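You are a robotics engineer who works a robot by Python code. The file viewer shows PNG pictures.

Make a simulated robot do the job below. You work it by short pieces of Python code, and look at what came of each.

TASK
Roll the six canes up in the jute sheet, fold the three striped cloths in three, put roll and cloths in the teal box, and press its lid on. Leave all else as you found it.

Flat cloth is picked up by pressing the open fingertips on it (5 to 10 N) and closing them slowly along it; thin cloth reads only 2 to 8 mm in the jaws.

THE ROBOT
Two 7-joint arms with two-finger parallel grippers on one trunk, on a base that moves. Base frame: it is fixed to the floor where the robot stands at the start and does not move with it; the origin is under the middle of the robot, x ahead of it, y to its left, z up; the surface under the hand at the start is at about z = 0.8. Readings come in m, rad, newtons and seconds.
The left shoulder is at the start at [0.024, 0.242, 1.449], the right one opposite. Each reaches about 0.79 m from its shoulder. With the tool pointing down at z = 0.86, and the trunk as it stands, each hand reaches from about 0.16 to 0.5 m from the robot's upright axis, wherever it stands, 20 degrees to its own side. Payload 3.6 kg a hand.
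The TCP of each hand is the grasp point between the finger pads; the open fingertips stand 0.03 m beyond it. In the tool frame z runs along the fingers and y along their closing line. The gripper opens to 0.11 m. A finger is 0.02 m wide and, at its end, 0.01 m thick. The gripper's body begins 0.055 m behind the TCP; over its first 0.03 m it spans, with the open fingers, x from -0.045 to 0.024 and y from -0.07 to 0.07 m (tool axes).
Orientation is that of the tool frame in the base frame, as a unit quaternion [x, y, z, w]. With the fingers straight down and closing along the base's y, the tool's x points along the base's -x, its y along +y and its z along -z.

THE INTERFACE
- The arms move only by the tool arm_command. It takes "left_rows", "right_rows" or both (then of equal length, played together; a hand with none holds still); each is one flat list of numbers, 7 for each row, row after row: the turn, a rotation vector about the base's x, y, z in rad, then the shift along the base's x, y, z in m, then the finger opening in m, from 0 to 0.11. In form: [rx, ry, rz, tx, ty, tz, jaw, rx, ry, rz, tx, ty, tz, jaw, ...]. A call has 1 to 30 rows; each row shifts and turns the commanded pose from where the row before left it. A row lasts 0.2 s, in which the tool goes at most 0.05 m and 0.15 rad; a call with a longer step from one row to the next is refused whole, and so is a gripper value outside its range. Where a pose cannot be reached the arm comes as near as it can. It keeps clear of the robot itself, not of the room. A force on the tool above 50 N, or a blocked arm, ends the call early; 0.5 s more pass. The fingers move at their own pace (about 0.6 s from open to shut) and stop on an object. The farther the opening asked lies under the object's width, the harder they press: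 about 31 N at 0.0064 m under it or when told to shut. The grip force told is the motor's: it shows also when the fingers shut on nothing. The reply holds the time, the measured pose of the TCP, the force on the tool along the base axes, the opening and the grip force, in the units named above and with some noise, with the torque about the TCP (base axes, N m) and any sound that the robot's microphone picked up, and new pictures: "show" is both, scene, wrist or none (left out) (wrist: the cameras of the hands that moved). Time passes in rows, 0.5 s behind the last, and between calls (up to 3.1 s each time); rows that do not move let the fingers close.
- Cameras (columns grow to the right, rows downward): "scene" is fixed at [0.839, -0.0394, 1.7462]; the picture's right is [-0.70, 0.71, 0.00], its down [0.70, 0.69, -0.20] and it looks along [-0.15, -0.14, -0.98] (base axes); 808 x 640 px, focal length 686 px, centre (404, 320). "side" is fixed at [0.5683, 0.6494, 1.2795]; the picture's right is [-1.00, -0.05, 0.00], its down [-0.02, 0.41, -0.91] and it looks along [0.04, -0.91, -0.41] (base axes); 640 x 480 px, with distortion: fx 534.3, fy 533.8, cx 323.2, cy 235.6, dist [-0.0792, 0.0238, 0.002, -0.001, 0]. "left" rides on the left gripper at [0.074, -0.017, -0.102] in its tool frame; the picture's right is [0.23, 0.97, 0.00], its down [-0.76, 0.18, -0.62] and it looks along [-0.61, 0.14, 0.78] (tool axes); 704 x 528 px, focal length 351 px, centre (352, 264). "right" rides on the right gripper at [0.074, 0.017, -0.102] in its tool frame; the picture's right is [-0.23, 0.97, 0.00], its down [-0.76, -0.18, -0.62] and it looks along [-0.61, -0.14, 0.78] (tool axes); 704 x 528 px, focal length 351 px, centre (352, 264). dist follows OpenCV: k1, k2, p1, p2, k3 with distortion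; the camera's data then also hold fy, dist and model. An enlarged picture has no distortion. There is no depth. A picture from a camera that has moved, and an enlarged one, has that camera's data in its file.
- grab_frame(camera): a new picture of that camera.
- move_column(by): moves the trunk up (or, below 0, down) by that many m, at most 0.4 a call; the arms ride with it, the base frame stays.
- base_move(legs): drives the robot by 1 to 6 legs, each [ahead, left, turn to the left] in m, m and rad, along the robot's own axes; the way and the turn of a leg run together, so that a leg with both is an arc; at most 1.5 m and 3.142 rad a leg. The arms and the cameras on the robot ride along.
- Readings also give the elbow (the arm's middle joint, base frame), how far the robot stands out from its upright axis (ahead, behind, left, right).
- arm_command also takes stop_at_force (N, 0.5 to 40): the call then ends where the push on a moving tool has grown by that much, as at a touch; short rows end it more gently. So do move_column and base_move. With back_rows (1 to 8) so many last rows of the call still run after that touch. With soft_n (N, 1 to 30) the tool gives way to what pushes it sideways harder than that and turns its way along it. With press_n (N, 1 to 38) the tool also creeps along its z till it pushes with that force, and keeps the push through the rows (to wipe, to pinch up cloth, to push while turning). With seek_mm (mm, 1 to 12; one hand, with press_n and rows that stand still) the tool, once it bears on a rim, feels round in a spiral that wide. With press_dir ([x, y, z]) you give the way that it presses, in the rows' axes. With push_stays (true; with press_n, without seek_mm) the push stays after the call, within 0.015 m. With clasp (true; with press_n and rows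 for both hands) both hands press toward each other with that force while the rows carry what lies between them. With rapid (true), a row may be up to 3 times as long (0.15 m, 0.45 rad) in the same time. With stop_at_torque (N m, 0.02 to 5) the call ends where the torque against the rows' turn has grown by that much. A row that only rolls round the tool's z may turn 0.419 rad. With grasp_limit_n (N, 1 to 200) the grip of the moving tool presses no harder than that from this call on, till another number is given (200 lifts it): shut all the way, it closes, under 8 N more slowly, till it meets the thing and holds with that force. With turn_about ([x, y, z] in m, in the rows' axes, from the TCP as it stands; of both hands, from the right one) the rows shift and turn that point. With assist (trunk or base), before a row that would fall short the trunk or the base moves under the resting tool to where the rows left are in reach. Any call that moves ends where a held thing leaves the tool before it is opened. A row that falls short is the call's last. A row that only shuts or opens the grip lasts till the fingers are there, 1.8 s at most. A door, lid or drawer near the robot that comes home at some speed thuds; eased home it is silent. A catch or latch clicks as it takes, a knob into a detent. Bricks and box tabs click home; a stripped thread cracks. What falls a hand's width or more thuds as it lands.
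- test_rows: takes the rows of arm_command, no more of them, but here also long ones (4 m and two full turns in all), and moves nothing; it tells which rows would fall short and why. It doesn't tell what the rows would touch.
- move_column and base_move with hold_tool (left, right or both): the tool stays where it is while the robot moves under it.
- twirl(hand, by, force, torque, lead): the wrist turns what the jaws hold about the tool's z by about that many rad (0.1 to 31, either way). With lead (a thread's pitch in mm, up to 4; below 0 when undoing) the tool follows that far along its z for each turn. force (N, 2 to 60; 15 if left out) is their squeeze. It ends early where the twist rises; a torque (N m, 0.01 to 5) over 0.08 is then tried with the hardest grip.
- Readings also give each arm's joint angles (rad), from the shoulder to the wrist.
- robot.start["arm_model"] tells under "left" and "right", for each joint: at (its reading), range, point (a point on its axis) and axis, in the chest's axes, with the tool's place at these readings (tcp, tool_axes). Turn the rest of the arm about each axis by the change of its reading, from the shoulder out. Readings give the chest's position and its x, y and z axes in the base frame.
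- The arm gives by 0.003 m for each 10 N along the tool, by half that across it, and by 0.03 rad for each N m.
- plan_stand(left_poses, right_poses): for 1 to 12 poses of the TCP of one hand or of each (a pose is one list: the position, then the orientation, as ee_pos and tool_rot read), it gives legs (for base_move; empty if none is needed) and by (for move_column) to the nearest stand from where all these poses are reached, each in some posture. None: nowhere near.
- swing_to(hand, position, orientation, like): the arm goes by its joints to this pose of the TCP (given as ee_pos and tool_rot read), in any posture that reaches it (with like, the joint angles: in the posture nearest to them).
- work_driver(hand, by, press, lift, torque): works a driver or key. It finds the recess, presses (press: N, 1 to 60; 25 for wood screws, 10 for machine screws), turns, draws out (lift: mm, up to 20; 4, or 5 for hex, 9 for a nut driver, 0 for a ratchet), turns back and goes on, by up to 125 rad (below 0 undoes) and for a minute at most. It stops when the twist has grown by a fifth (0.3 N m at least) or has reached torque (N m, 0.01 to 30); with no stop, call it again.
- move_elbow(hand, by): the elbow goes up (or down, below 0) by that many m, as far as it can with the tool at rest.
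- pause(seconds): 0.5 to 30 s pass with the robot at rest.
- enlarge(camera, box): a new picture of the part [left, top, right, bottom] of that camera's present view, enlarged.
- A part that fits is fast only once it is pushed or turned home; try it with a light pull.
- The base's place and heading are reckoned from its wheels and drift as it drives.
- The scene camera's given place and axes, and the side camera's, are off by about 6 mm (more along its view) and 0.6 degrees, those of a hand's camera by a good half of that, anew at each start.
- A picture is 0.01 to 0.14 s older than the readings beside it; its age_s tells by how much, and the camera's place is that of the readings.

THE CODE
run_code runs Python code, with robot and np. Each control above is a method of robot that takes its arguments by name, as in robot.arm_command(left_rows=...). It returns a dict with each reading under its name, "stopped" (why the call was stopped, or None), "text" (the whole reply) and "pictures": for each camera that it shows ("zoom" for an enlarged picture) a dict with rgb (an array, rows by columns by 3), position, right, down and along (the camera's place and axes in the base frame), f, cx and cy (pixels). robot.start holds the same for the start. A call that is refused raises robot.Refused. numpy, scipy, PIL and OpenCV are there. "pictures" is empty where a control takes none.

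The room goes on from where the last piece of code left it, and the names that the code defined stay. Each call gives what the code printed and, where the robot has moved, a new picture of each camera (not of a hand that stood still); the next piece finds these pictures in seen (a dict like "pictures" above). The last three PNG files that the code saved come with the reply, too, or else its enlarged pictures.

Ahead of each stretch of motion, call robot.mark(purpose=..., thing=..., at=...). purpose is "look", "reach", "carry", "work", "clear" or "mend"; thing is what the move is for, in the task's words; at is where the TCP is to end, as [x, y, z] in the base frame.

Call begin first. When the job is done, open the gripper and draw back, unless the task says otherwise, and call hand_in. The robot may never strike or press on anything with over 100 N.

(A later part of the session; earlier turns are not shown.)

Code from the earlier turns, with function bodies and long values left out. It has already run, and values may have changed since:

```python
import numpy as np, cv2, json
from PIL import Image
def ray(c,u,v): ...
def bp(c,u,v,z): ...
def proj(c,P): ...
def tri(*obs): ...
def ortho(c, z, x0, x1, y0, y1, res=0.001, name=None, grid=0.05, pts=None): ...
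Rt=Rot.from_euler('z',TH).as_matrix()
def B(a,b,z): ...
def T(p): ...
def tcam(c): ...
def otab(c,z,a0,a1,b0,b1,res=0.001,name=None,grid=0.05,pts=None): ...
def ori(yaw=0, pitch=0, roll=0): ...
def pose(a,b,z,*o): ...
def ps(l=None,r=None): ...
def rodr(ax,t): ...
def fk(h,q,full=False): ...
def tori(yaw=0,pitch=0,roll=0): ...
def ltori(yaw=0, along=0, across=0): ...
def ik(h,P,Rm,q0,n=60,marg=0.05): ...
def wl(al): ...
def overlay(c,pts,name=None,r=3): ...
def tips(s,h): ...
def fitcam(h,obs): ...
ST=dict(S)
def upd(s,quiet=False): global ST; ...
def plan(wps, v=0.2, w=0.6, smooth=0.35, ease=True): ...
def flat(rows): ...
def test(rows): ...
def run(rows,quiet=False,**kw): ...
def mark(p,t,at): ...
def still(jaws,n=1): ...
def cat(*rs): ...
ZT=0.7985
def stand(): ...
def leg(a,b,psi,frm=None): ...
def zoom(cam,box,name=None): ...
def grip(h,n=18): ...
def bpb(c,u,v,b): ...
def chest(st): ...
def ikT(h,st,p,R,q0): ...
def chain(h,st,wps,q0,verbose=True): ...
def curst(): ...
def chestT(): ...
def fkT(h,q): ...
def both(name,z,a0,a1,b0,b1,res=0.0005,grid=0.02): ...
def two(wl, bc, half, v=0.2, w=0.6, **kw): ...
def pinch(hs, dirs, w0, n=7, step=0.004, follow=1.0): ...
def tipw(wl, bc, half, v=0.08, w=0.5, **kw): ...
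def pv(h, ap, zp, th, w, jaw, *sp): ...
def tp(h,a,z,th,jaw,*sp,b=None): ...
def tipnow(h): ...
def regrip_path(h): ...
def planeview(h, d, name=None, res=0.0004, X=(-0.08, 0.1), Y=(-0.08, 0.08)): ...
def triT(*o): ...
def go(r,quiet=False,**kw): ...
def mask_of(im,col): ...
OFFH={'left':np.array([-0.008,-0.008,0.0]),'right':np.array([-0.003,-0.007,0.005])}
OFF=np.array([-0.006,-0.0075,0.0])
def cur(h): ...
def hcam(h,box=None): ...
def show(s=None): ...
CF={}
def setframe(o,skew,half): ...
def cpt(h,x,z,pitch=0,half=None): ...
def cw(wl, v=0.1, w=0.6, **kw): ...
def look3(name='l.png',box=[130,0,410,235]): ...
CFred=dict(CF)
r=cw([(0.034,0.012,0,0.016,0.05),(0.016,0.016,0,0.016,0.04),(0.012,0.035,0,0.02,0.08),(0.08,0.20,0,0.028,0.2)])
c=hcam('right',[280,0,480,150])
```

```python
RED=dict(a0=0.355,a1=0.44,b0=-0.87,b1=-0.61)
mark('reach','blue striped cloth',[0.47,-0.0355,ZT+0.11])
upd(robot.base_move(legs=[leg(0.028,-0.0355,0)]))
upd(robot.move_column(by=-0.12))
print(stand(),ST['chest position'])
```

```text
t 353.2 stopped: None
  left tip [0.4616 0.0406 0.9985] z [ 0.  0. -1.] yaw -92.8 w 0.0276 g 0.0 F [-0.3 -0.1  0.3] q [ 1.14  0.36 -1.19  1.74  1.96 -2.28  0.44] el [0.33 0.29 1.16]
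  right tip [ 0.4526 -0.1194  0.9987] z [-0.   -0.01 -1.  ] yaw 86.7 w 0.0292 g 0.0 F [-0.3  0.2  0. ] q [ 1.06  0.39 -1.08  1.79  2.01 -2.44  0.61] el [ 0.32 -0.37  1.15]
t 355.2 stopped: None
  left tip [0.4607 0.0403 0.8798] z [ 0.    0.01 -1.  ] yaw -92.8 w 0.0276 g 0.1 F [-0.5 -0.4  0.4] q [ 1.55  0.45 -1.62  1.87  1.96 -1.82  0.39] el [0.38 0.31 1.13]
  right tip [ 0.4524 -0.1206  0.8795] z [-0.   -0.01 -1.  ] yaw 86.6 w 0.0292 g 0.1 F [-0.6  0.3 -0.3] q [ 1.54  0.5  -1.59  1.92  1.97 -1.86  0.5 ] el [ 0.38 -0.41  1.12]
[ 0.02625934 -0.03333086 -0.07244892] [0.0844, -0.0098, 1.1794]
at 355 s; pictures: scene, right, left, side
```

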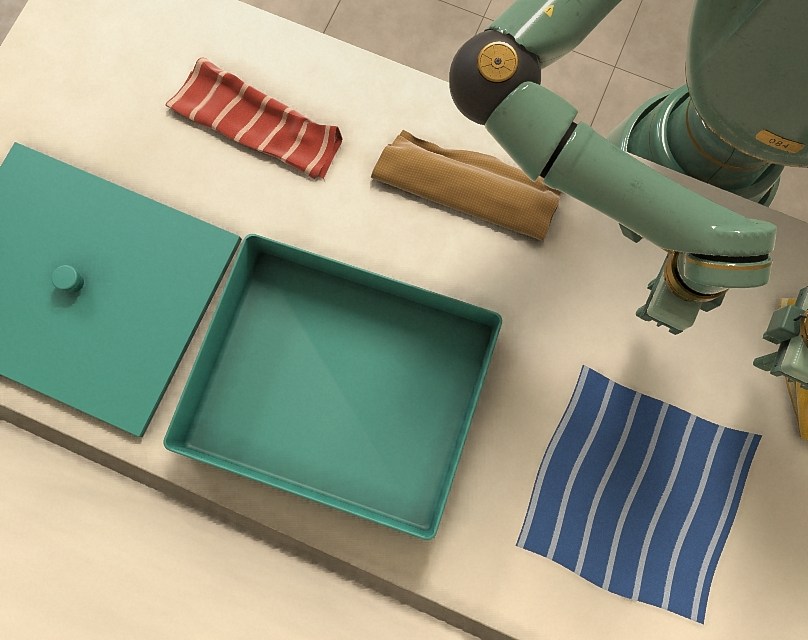

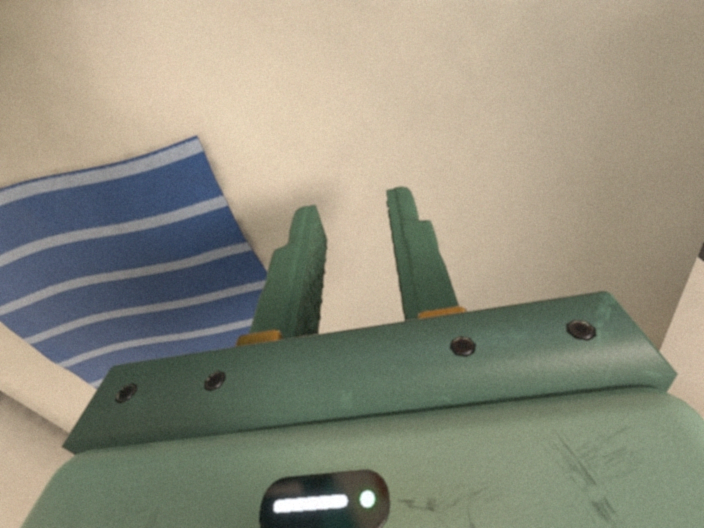

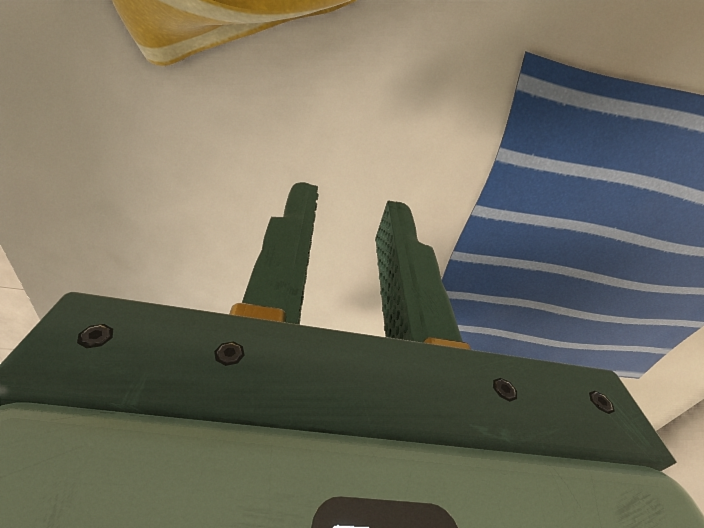

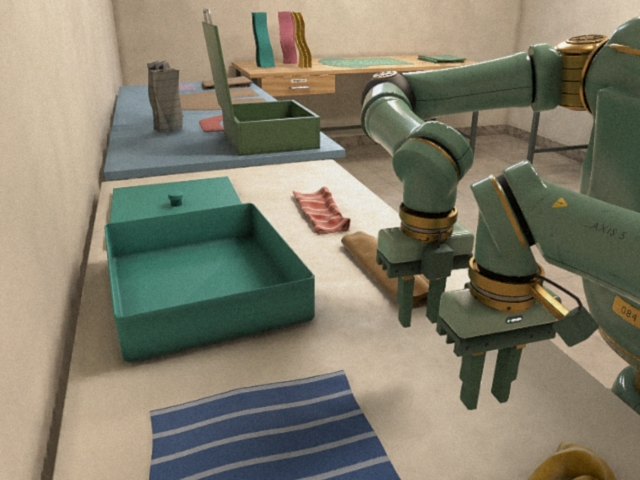

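```python
cl=hcam('left'); cr=hcam('right')
print('left corner',T(bp(cl,526,52,ZT)).round(4),'scene (0.5415,0.094)')
print('right corner',T(bp(cr,198,136,ZT)).round(4),'scene (0.547,-0.1635)')
both('b0.png',ZT,0.5,0.7,-0.2,0.14,res=0.0005)
```

```text
left corner [0.5418 0.1042 0.7985] scene (0.5415,0.094)
right corner [ 0.5417 -0.1563  0.7985] scene (0.547,-0.1635)
at 355 s; pictures: b0.png
```

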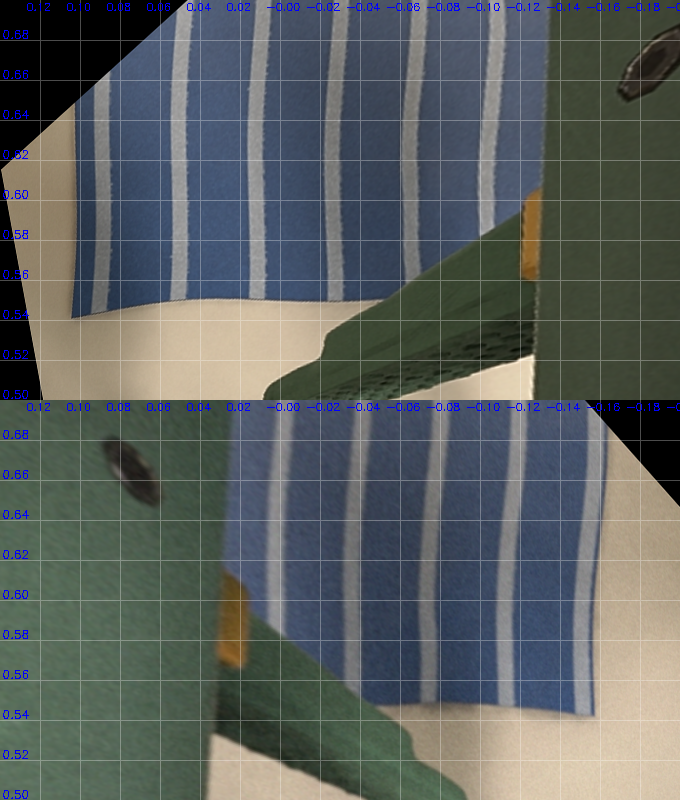

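```python
OFFH['left']=np.array([-0.008,0.002,0.0]); OFFH['right']=np.array([-0.007,-0.002,0.005]); OFF[:]=[-0.007,0.0,0]
setframe((0.635,-0.0355),0,0.08)
mark('reach','blue striped cloth',[0.635,-0.0355,ZT+0.03])
r=cw([(-0.03,0.05,0,0.028,0.18),(0,0.025,0,0.028,0.1),(0,0.007,0,0.028,0.05)])
s=go(r)
s=run(still({'left':0.028,'right':0.028},5),press_n=7)
both('b0.png',ZT,0.5,0.82,-0.2,0.14,res=0.0006)
```

```text
t 358.2 stopped: None
  left tip [0.6355 0.0446 0.8048] z [-0. -0. -1.] yaw -90.2 w 0.0276 g 0.1 F [-0.4 -0.4  0.4] q [ 1.41  0.11 -1.47  0.81  1.81 -1.68 -0.36] el [0.39 0.21 1.08]
  right tip [ 0.6349 -0.1148  0.8049] z [-0.  0. -1.] yaw 90.2 w 0.0292 g 0.0 F [-0.2  0.1  0. ] q [ 1.4   0.1  -1.44  0.8   1.79 -1.71 -0.34] el [ 0.39 -0.28  1.08]
t 359.5 stopped: None
  left tip [0.6352 0.0449 0.7974] z [-0. -0. -1.] yaw -90.2 w 0.0276 g 0.1 F [-0.3  0.   7.5] q [ 1.4   0.1  -1.47  0.78  1.79 -1.66 -0.39] el [0.39 0.2  1.08]
  right tip [ 0.6345 -0.1139  0.7982] z [ 0.    0.01 -1.  ] yaw 90.2 w 0.0272 g 0.1 F [-1.5 -0.6  7.8] q [ 1.39  0.08 -1.43  0.78  1.77 -1.68 -0.36] el [ 0.39 -0.28  1.08]
at 360 s; pictures: scene, right, left, side, b0.png
```

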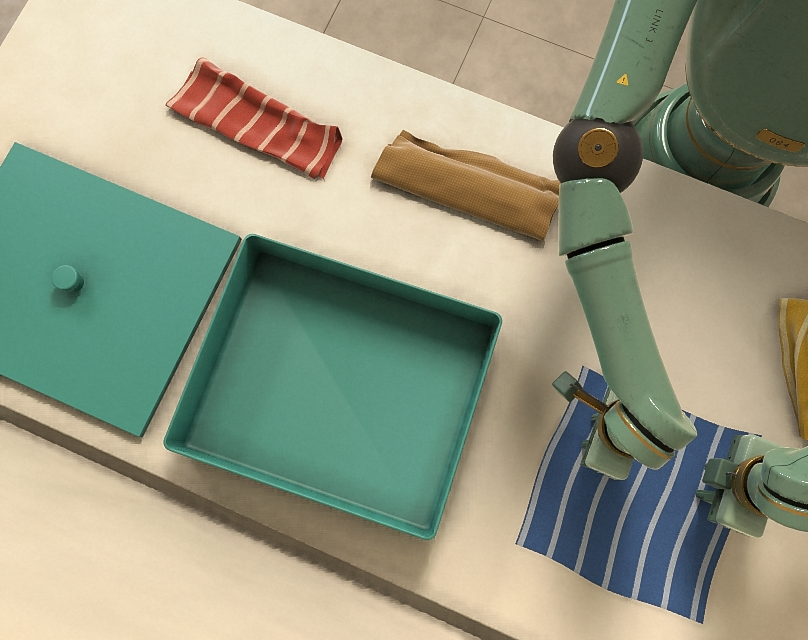

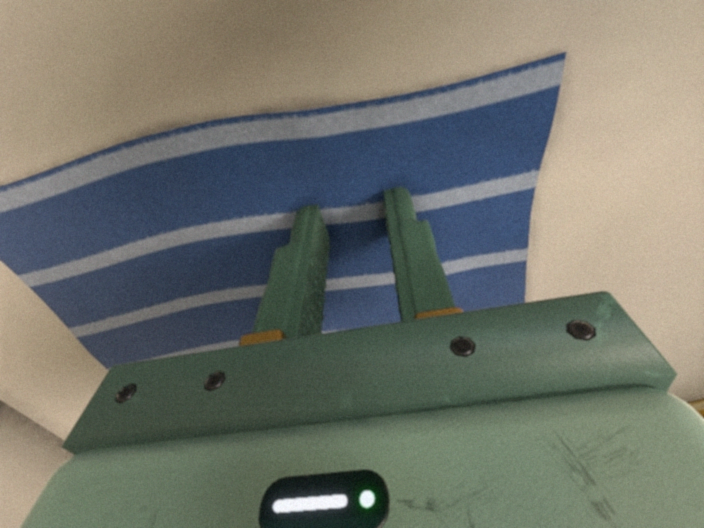

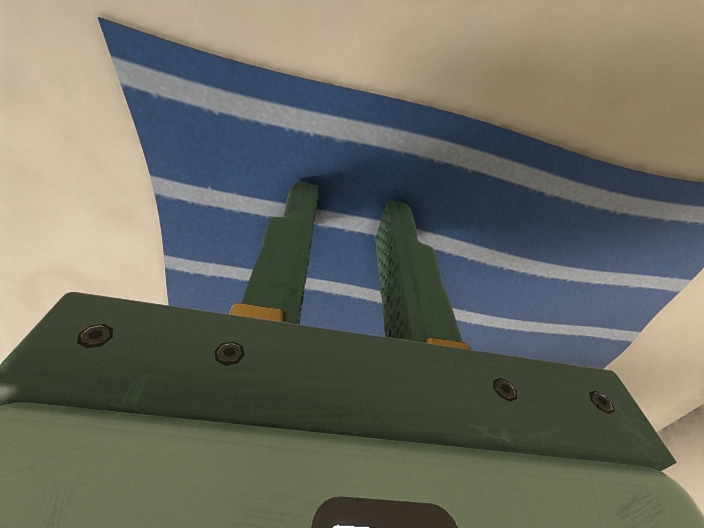

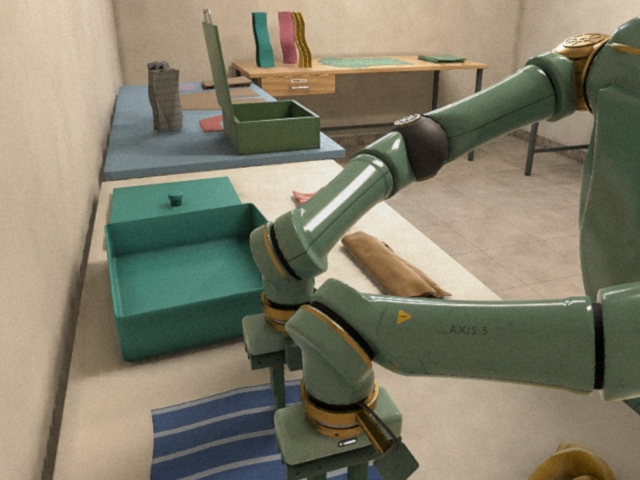

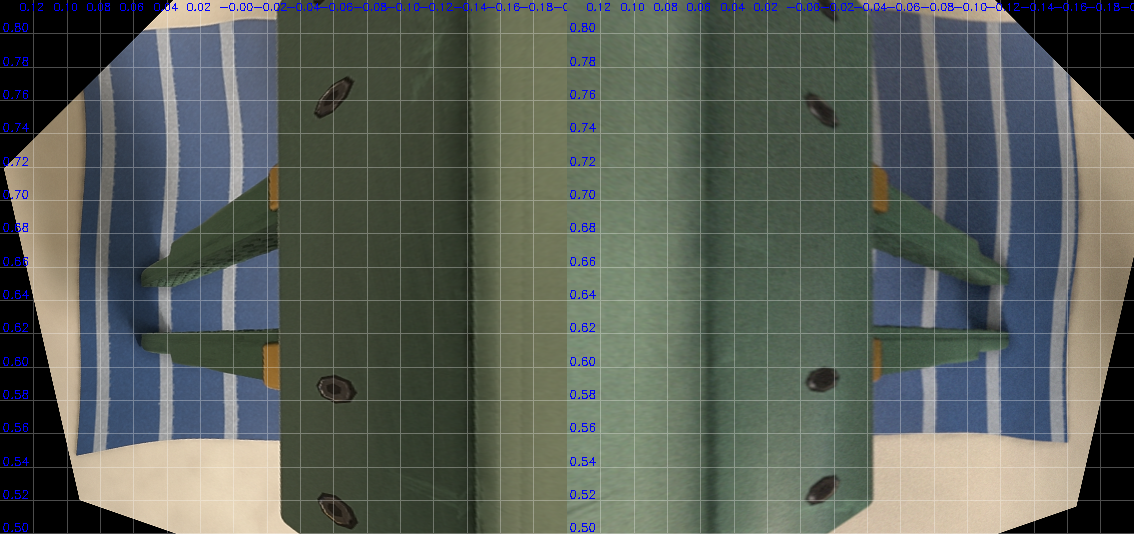

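```python
mark('work','blue striped cloth',[0.635,-0.0355,ZT+0.03])
s=pinch(['left','right'],{'left':[1,0,0],'right':[1,0,0]},0.028,follow=0.0)
```

```text
t 363.5 stopped: None
  left tip [0.6353 0.0442 0.7974] z [ 0.  0. -1.] yaw -90.2 w 0.0 g 24.9 F [ 0.3 -1.2  7.1] q [ 1.4   0.1  -1.46  0.78  1.78 -1.66 -0.38] el [0.39 0.2  1.08]
  right tip [ 0.6343 -0.114   0.7982] z [ 0.01  0.01 -1.  ] yaw 90.2 w 0.002 g 31.2 F [-0.4  1.3  6.9] q [ 1.39  0.09 -1.43  0.79  1.77 -1.68 -0.36] el [ 0.39 -0.28  1.08]
at 364 s; pictures: scene, right, left, side
```

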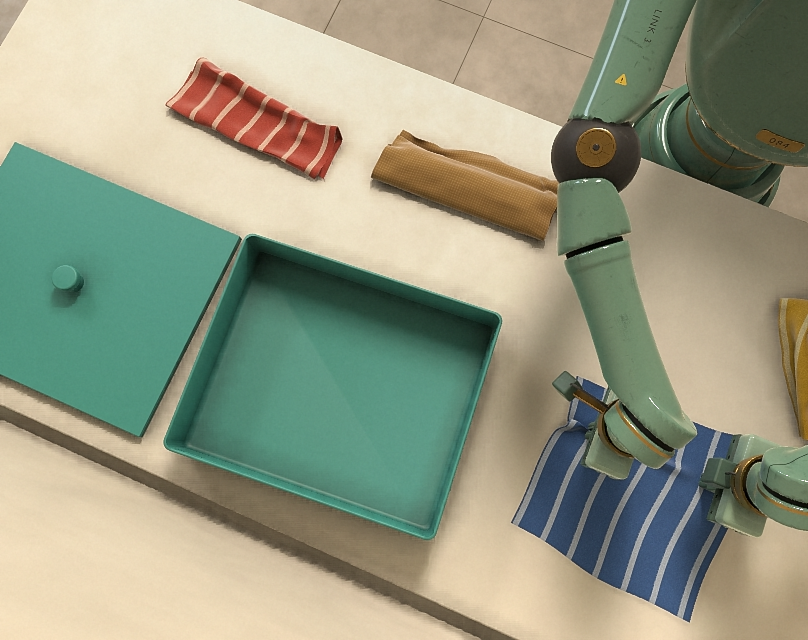

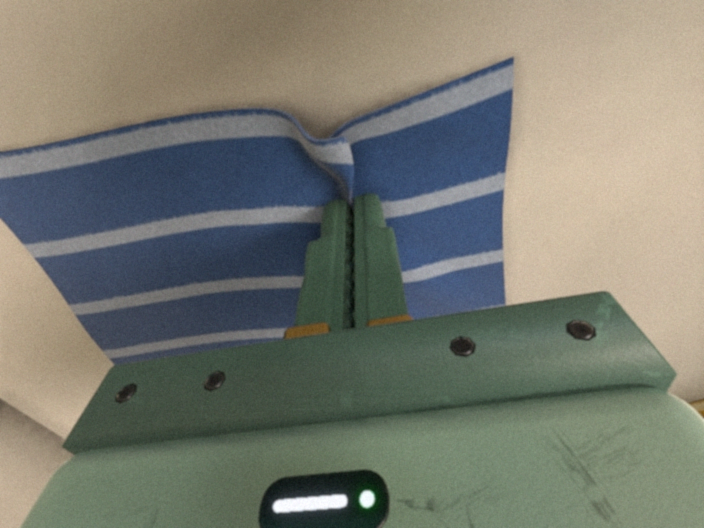

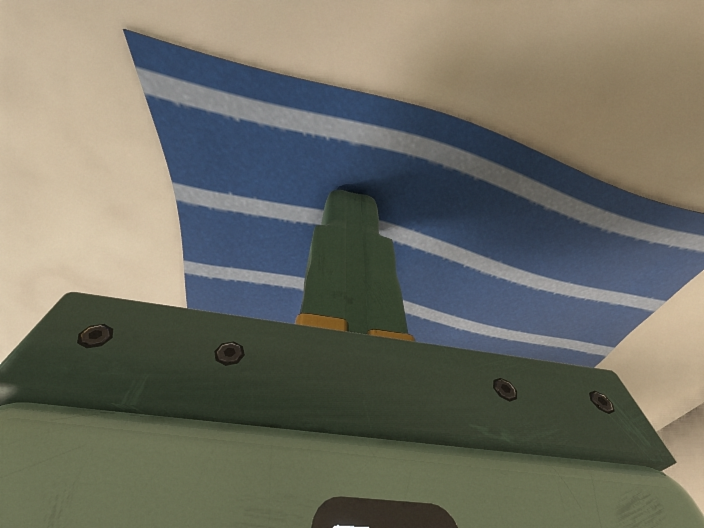

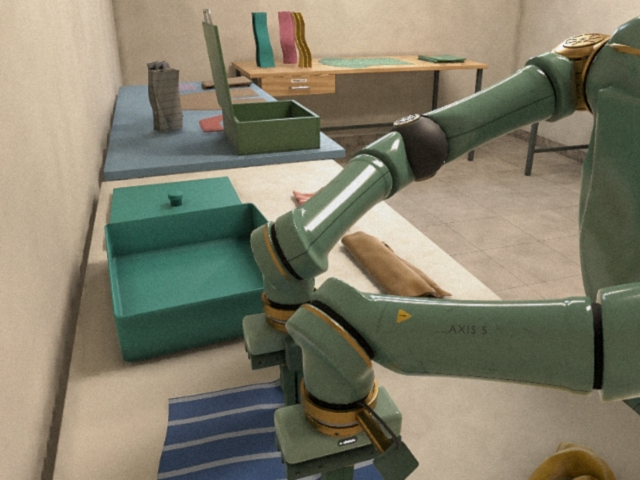

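```python
both('b0.png',ZT,0.5,0.82,-0.2,0.14,res=0.0006)
print(T(ST['left_wrist_torque']) if 'left_wrist_torque' in ST else [k for k in ST])
print(ST['text'])
print(cur('left')[1].apply([0,0,1]),cur('right')[1].apply([0,0,1]))
```

```text
['stopped', 'text', 'time', 'left_ee_pos', 'left_tool_rot', 'left_wrist_force', 'left_torque', 'left_width', 'left_finger_force', 'left_joint angles', 'left_elbow', 'right_ee_pos', 'right_tool_rot', 'right_wrist_force', 'right_torque', 'right_width', 'right_finger_force', 'right_joint angles', 'right_elbow', 'trunk travel left (down, up)', 'robot x, y, heading', 'stands out', 'chest position', 'chest axes', 'pictures', 'arm_model', "left joints allow a turn about the tool's z of", 'stopped in row 9 (left hand)', "right joints allow a turn about the tool's z of", 'stopped in row 8 (left hand)', 'left_mean force', 'right_mean force', 'stopped in row 6 (left hand)', 'left hand out of reach, approached as far as the arm can', 'right hand out of reach, approached as far as the arm can']
time: 363.5
left_ee_pos: [0.5686, 0.2689, 0.8274]
left_tool_rot: [0.567, 0.824, 0.001, 0.0]
left_wrist_force: [0.7, -1.0, 7.1]
left_mean force: [-0.69, -0.72, 6.89]
left_torque: [0.04, 0.03, -0.02]
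left_width: 0.0
left_finger_force: 24.9
left_joint angles: [1.395, 0.098, -1.464, 0.78, 1.785, -1.662, -0.382]
left_elbow: [0.292, 0.332, 1.078]
right_ee_pos: [0.6269, 0.1174, 0.8332]
right_tool_rot: [0.826, -0.564, -0.001, -0.004]
right_wrist_force: [-0.8, 1.1, 6.9]
right_mean force: [-0.5, 0.29, 6.81]
right_torque: [-0.01, -0.04, 0.01]
right_width: 0.002
right_finger_force: 31.2
right_joint angles: [1.391, 0.089, -1.433, 0.791, 1.77, -1.684, -0.36]
right_elbow: [0.4669, -0.1189, 1.077]
left joints allow a turn about the tool's z of: [2.618, -3.491]
right joints allow a turn about the tool's z of: [3.316, -2.618]
trunk travel left (down, up): [-0.292, 0.471]
robot x, y, heading: [0.0336, -0.0308, 0.367]
stands out: [0.66, 0.29, 0.31, 0.31]
chest position: [0.0844, -0.0098, 1.1793]
chest axes: [[0.9211, 0.3576, -0.1537], [-0.3619, 0.9322, 0.0], [0.1433, 0.0557, 0.9881]]
[ 0.00165047  0.00112875 -0.999998  ] [ 0.00545106  0.00618533 -0.99996601]
at 364 s; pictures: b0.png
```

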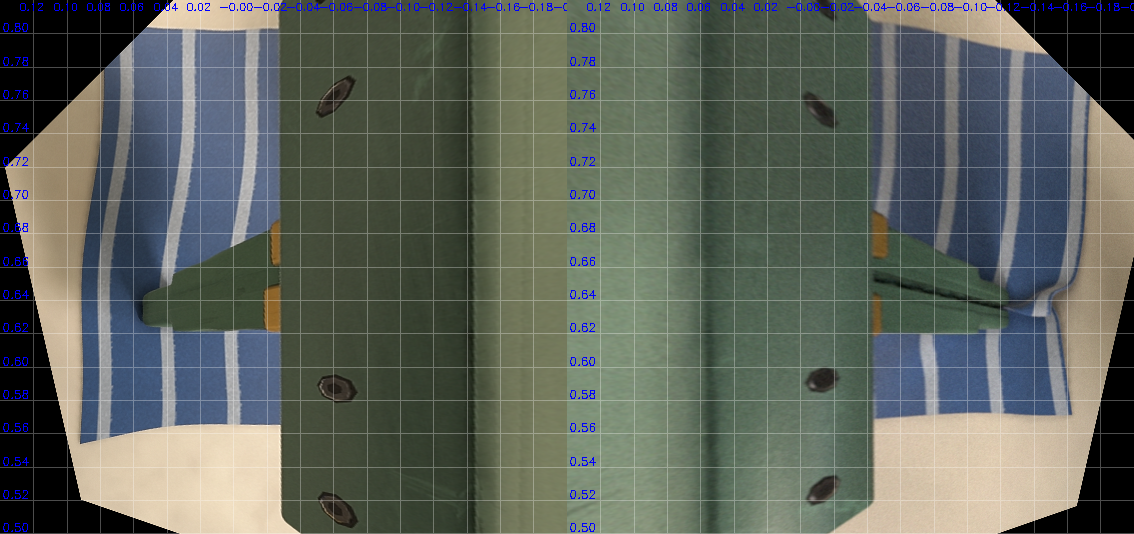

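```python
mark('mend','blue striped cloth',[0.643,0.0445,ZT+0.03])
r=plan({'left':[cpt('left',0.002,0.012)+(0.0,0.06),cpt('left',0.008,0.012)+(0.038,0.06),cpt('left',0.008,0.005)+(0.038,0.04)]},0.06)
s=go(r)
s=run(still({'left':0.038},5),press_n=8)
print(T(s['left_torque']))
c=hcam('left'); Image.fromarray(otab(c,ZT,0.5,0.82,-0.06,0.14,0.0005,grid=0.02)).save('b0.png')
```

```text
t 365.6 stopped: None
  left tip [0.6428 0.0447 0.7995] z [-0. -0. -1.] yaw -89.8 w 0.0376 g 0.0 F [-0.6 -0.3  0.8] q [ 1.4   0.06 -1.45  0.7   1.79 -1.67 -0.42] el [0.39 0.19 1.08]
  right tip [ 0.6344 -0.1139  0.7982] z [ 0.01  0.01 -1.  ] yaw 90.2 w 0.002 g 31.0 F [-1.3  1.   7.4] q [ 1.39  0.09 -1.43  0.79  1.77 -1.69 -0.36] el [ 0.39 -0.28  1.08]
t 366.8 stopped: None
  left tip [0.643  0.0447 0.7974] z [-0. -0. -1.] yaw -89.8 w 0.0376 g 0.1 F [-1.3  1.   8.4] q [ 1.4   0.05 -1.44  0.68  1.78 -1.66 -0.44] el [0.39 0.19 1.08]
  right tip [ 0.6344 -0.1139  0.7982] z [ 0.01  0.   -1.  ] yaw 90.2 w 0.002 g 31.0 F [-0.1  1.   6.9] q [ 1.39  0.09 -1.43  0.79  1.77 -1.68 -0.36] el [ 0.39 -0.28  1.08]
[ 0.10769523  0.00131846 -0.01      ]
at 367 s; pictures: scene, left, side, b0.png
```

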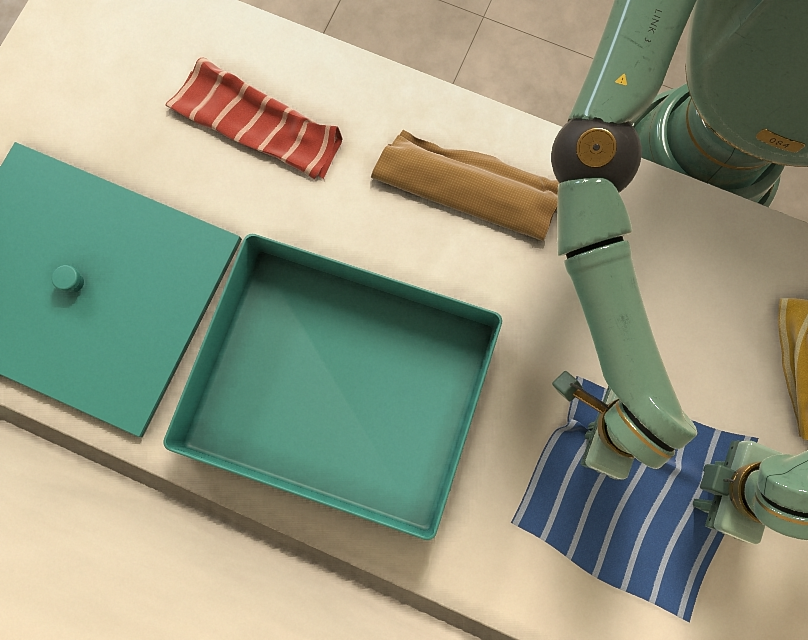

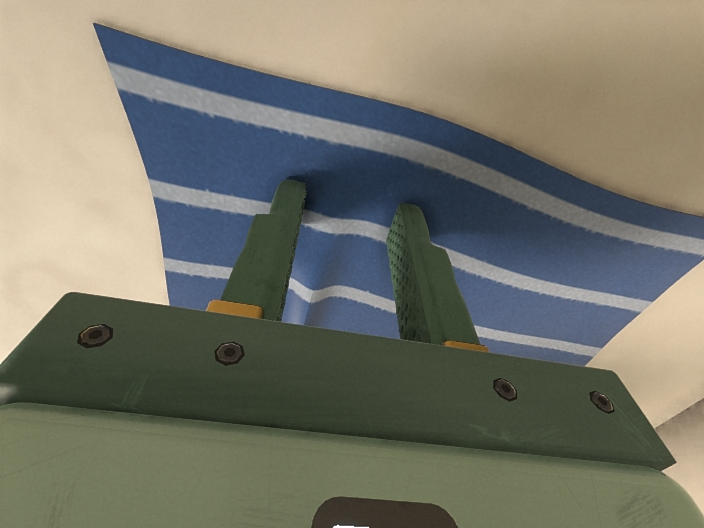

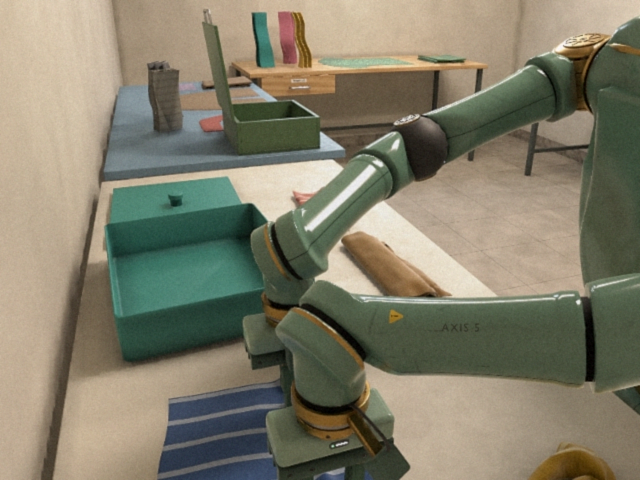

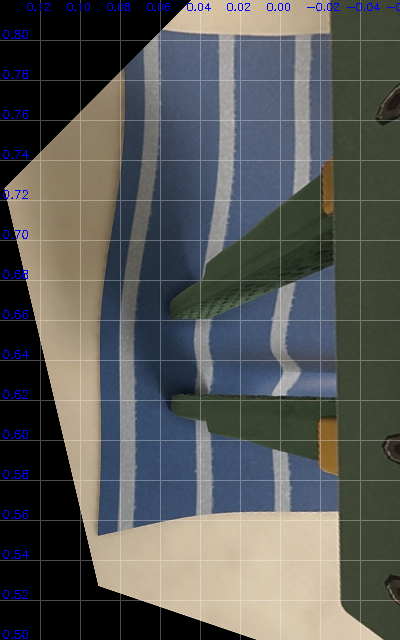

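```python
s=pinch(['left'],{'left':[1,0,0]},0.038,n=8,follow=0.0)
```

```text
t 375.4 stopped: None
  left tip [0.6432 0.0444 0.7974] z [ 0.   -0.01 -1.  ] yaw -89.8 w 0.0032 g 4.0 F [-1.6 -0.7  7.9] q [ 1.4   0.06 -1.44  0.69  1.78 -1.65 -0.44] el [0.39 0.19 1.08]
  right tip [ 0.6343 -0.114   0.7982] z [ 0.01  0.   -1.  ] yaw 90.2 w 0.002 g 31.0 F [0.1 1.4 6.5] q [ 1.39  0.09 -1.43  0.79  1.77 -1.68 -0.36] el [ 0.39 -0.28  1.08]
at 375 s; pictures: scene, left, side
```

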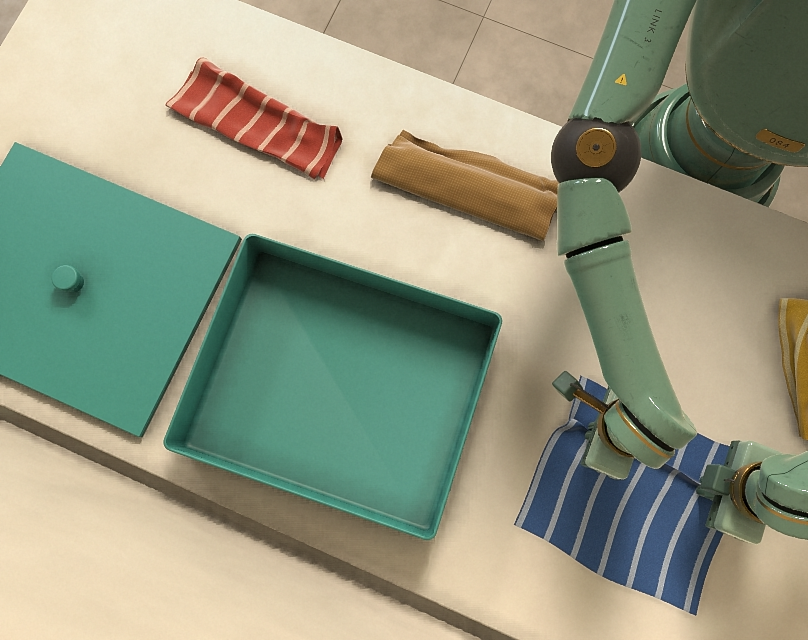

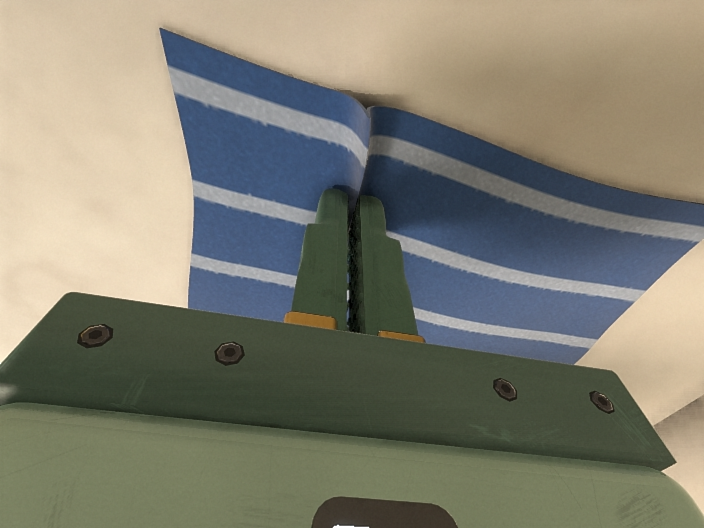

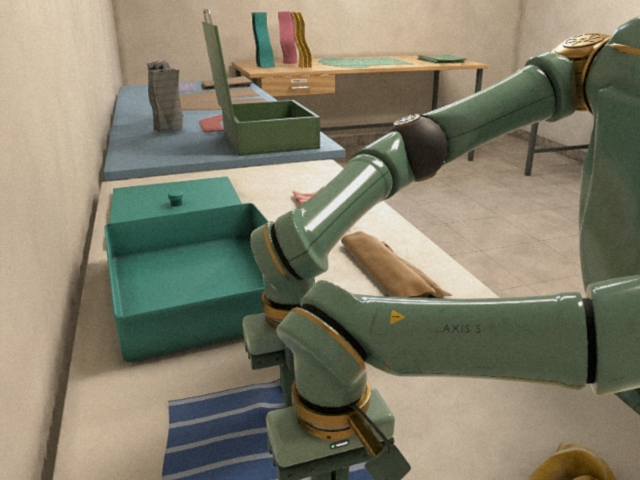

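```python
print(s['text'])
s=run(still({'left':0.0},1),grasp_limit_n=200)
```

```text
time: 375.4
left_ee_pos: [0.5758, 0.2721, 0.8274]
left_tool_rot: [0.564, 0.826, -0.002, 0.003]
left_wrist_force: [-1.3, -1.2, 7.9]
left_mean force: [-1.05, -0.95, 7.97]
left_torque: [0.04, 0.05, -0.01]
left_width: 0.0032
left_finger_force: 4.0
left_joint angles: [1.396, 0.061, -1.443, 0.693, 1.782, -1.653, -0.435]
left_elbow: [0.2968, 0.321, 1.079]
right_ee_pos: [0.6269, 0.1174, 0.8332]
right_tool_rot: [0.826, -0.564, 0.0, -0.004]
right_wrist_force: [-0.4, 1.3, 6.5]
right_mean force: [-0.59, 1.17, 6.6]
right_torque: [-0.02, -0.04, 0.02]
right_width: 0.002
right_finger_force: 31.0
right_joint angles: [1.391, 0.089, -1.433, 0.791, 1.768, -1.682, -0.36]
right_elbow: [0.4671, -0.119, 1.0769]
left joints allow a turn about the tool's z of: [2.443, -3.491]
trunk travel left (down, up): [-0.293, 0.471]
robot x, y, heading: [0.0336, -0.0308, 0.367]
stands out: [0.67, 0.29, 0.3, 0.31]
chest position: [0.0845, -0.0099, 1.1795]
chest axes: [[0.9211, 0.3577, -0.1536], [-0.362, 0.9322, 0.0], [0.1432, 0.0556, 0.9881]]
t 375.7 stopped: None
  left tip [0.6432 0.0444 0.7974] z [ 0.   -0.01 -1.  ] yaw -89.8 w 0.0032 g 4.2 F [-1.6 -0.7  8. ] q [ 1.4   0.06 -1.44  0.69  1.78 -1.65 -0.44] el [0.39 0.19 1.08]
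  right tip [ 0.6343 -0.114   0.7982] z [ 0.01  0.   -1.  ] yaw 90.2 w 0.002 g 31.1 F [-0.1  1.3  6.7] q [ 1.39  0.09 -1.43  0.79  1.77 -1.68 -0.36] el [ 0.39 -0.28  1.08]
at 376 s; pictures: scene, side
```

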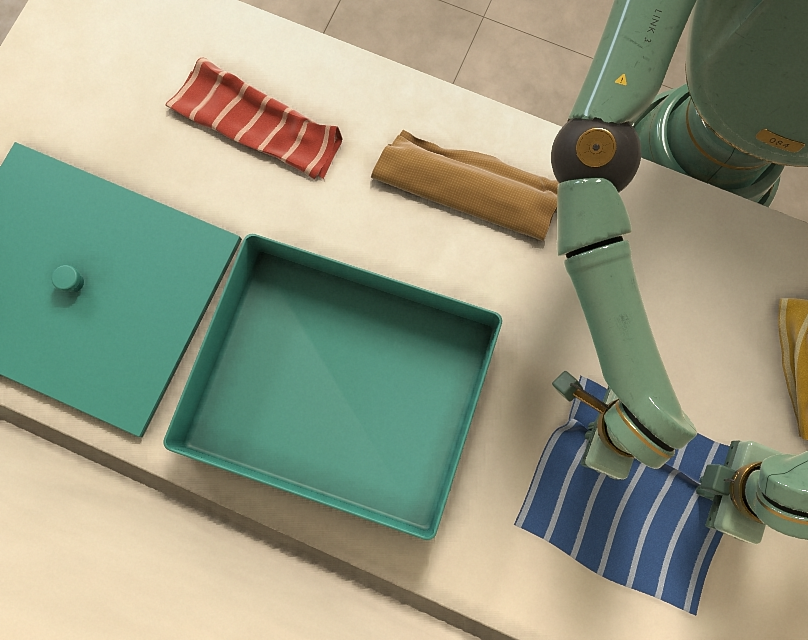

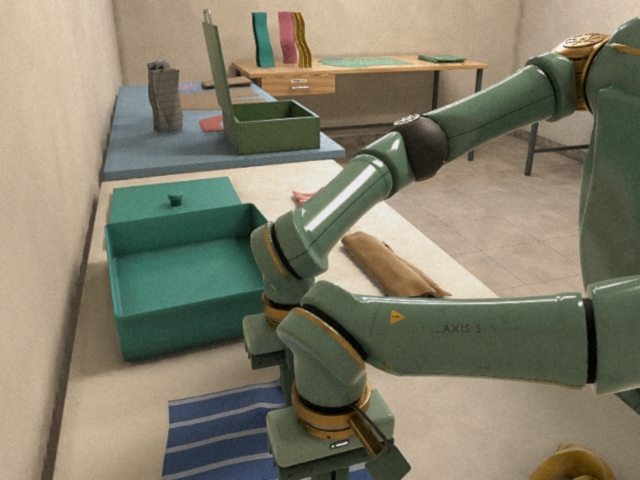

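```python
s=run({'left':np.array([[0,0,0,0,0,0,0.009],[0,0,0,0,0,0,0.0],[0,0,0,0,0,0,0.0]])},press_n=7)
```

```text
t 376.9 stopped: None
  left tip [0.6428 0.0442 0.7976] z [-0. -0. -1.] yaw -89.9 w 0.0022 g 17.3 F [-0.  -0.6  5.1] q [ 1.4   0.06 -1.44  0.69  1.78 -1.66 -0.43] el [0.39 0.19 1.08]
  right tip [ 0.6344 -0.114   0.7982] z [ 0.01  0.01 -1.  ] yaw 90.2 w 0.002 g 30.8 F [-0.9  1.2  7.7] q [ 1.39  0.09 -1.43  0.79  1.77 -1.68 -0.36] el [ 0.39 -0.28  1.08]
at 377 s; pictures: scene, side
```

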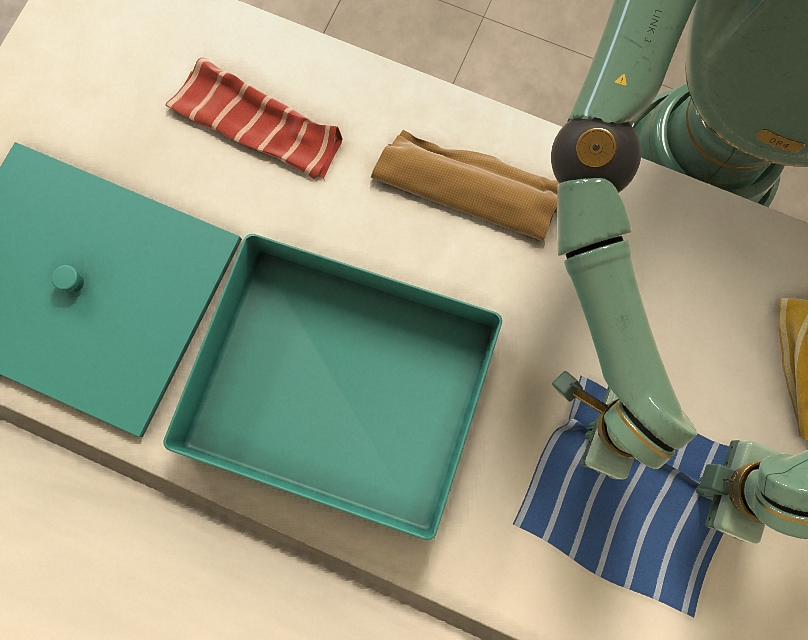

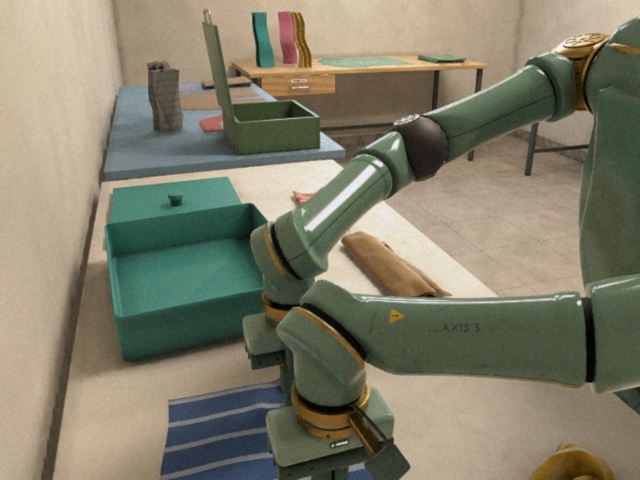

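```python
def pinch(hs,dirs,w0,n=7,step=0.004,follow=1.0):
    rows={}
    for h in hs:
        R=[]; w=w0
        while w>1e-6:
            w2=w-step
            if w2<0.0119: w2=0
            d=Rt@(np.array(dirs[h],float)*(max(w,0.004)-max(w2,0.004))/2*follow); R.append([0,0,0,*d,w2]); w=w2
        R+= [[0,0,0,0,0,0,0]]*1
        rows[h]=np.array(R)
    return run(rows,press_n=n)
mark('work','blue striped cloth',[0.531,-0.0355,ZT+0.215])
r=cw([((0.004,-0.002),0.02,0,0.0,0.06),(-0.05,0.11,0,0.0,0.14),(-0.104,0.182,0,0.0,0.12)])
s=go(r)
z=zoom('scene',[520,250,808,480],'z.png')
zs=zoom('side',[250,280,520,480],'zs.png')
```

```text
t 379.8 stopped: None
  left tip [0.5321 0.0449 0.9773] z [-0. -0. -1.] yaw -89.7 w 0.0022 g 17.7 F [ 0.2 -0.8  0.1] q [ 1.72  0.42 -1.49  1.62  2.24 -2.02  0.3 ] el [0.39 0.3  1.18]
  right tip [ 0.5313 -0.1155  0.9763] z [-0.01 -0.   -1.  ] yaw 89.7 w 0.002 g 30.7 F [-0.4  0.6  0.1] q [ 1.72  0.39 -1.48  1.6   2.26 -2.05  0.32] el [ 0.39 -0.37  1.18]
at 380 s; pictures: scene, right, left, side, z.png, zs.png
```

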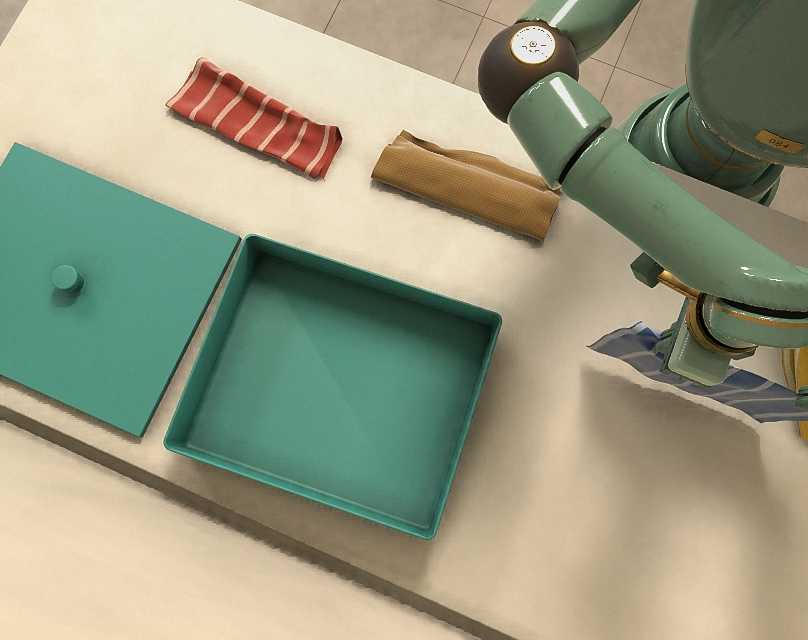

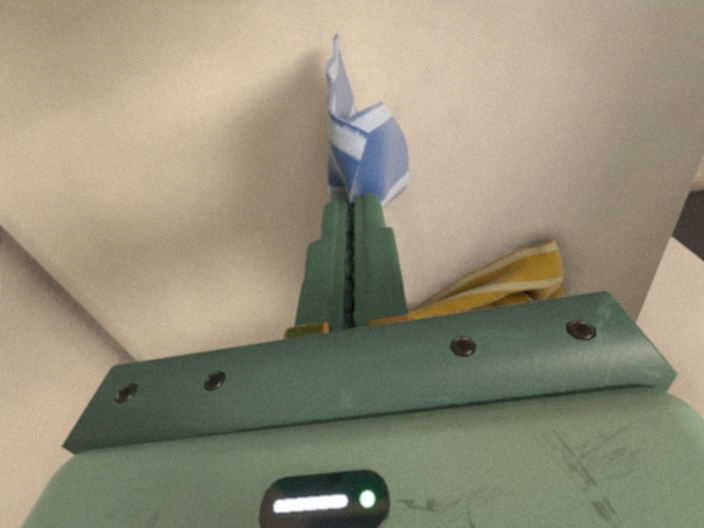

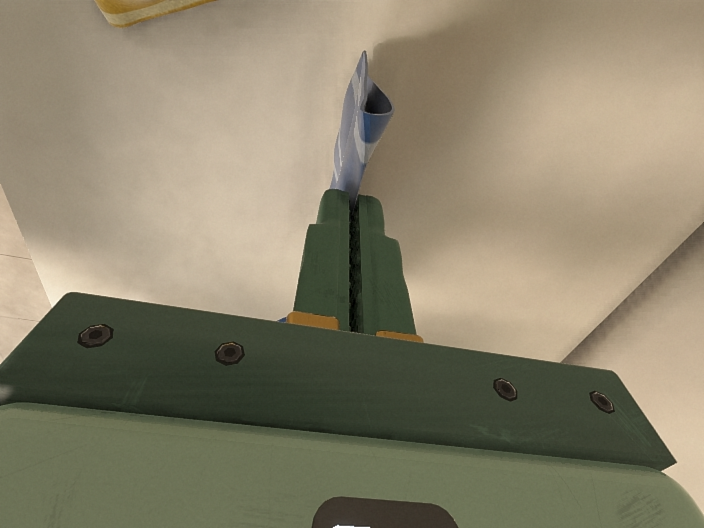

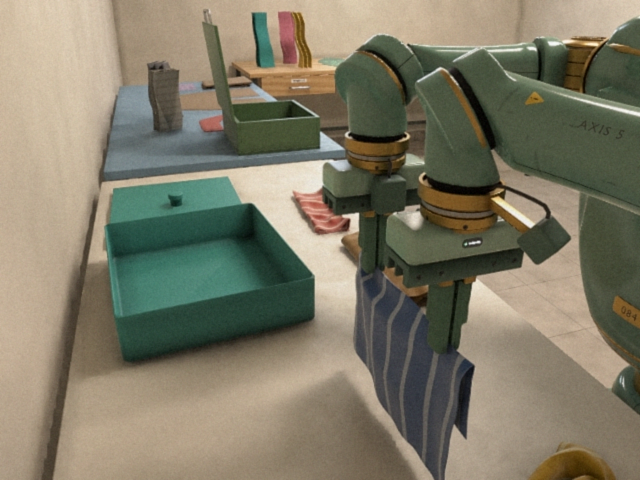

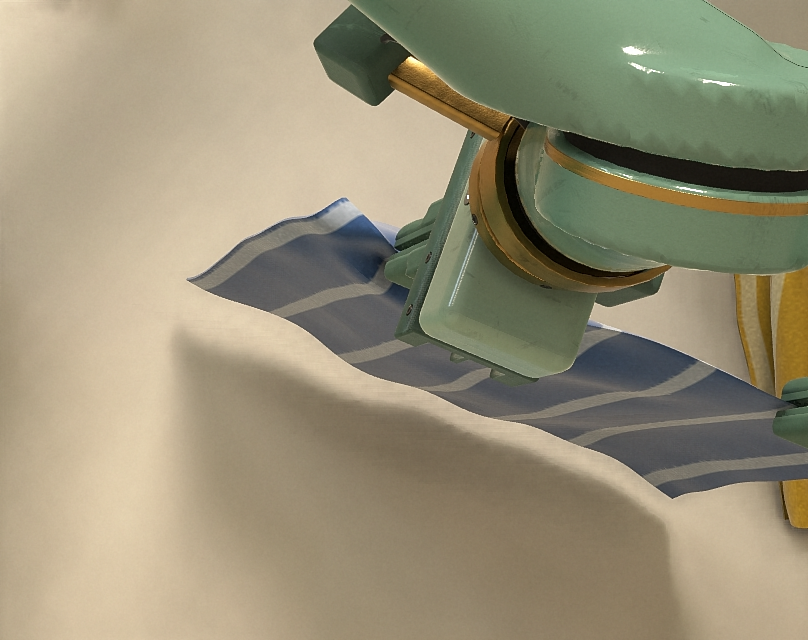

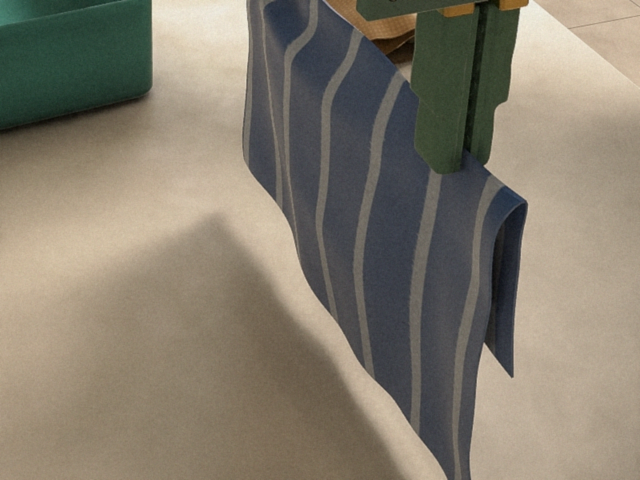

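```python
print(triT((z,187,280),(zs,245,163)))
print(triT((z,646,479),(zs,455,479)))
print(triT((z,572,441),(zs,415,422)))
print(triT((z,497,418),(zs,370,376)))
print(triT((z,343,360),(zs,305,272)))
print(triT((z,415,388),(zs,332,317)))
```

```text
(array([ 0.5302, -0.1714,  0.8232]), [0.0034, 0.0034])
(array([0.5288, 0.0674, 0.8193]), [0.0074, 0.0074])
(array([0.526 , 0.0301, 0.8148]), [0.0057, 0.0057])
(array([ 0.5299, -0.0058,  0.8106]), [0.0046, 0.0046])
(array([ 0.5315, -0.0842,  0.8109]), [0.006, 0.006])
(array([ 0.5315, -0.0476,  0.8116]), [0.0052, 0.0052])
at 380 s; pictures: none, as the robot has not moved
```

```python
mark('work','blue striped cloth',[0.637,-0.0355,ZT+0.118])
r=cw([(-0.100,0.163,0,0.0,0.07),(-0.080,0.150,0,0.0,0.07),(-0.044,0.123,0,0.0,0.08),(0.002,0.087,0,0.0,0.08)])
s=go(r)
zs=zoom('side',[170,300,440,480],'zs.png')
both('b0.png',ZT,0.46,0.72,-0.2,0.14,res=0.0006)
```

```text
t 383.5 stopped: None
  left tip [0.637  0.0438 0.8854] z [ 0.  0. -1.] yaw -90.3 w 0.0022 g 17.8 F [-0.5 -0.5  0.6] q [ 1.52  0.17 -1.42  0.96  1.94 -1.88 -0.2 ] el [0.4  0.23 1.12]
  right tip [ 0.6374 -0.1162  0.8855] z [ 0.  0. -1.] yaw 90.2 w 0.002 g 31.0 F [-0.3  0.3  0.1] q [ 1.52  0.15 -1.4   0.94  1.94 -1.9  -0.19] el [ 0.4  -0.3   1.12]
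at 384 s; pictures: scene, right, left, side, zs.png, b0.png
```

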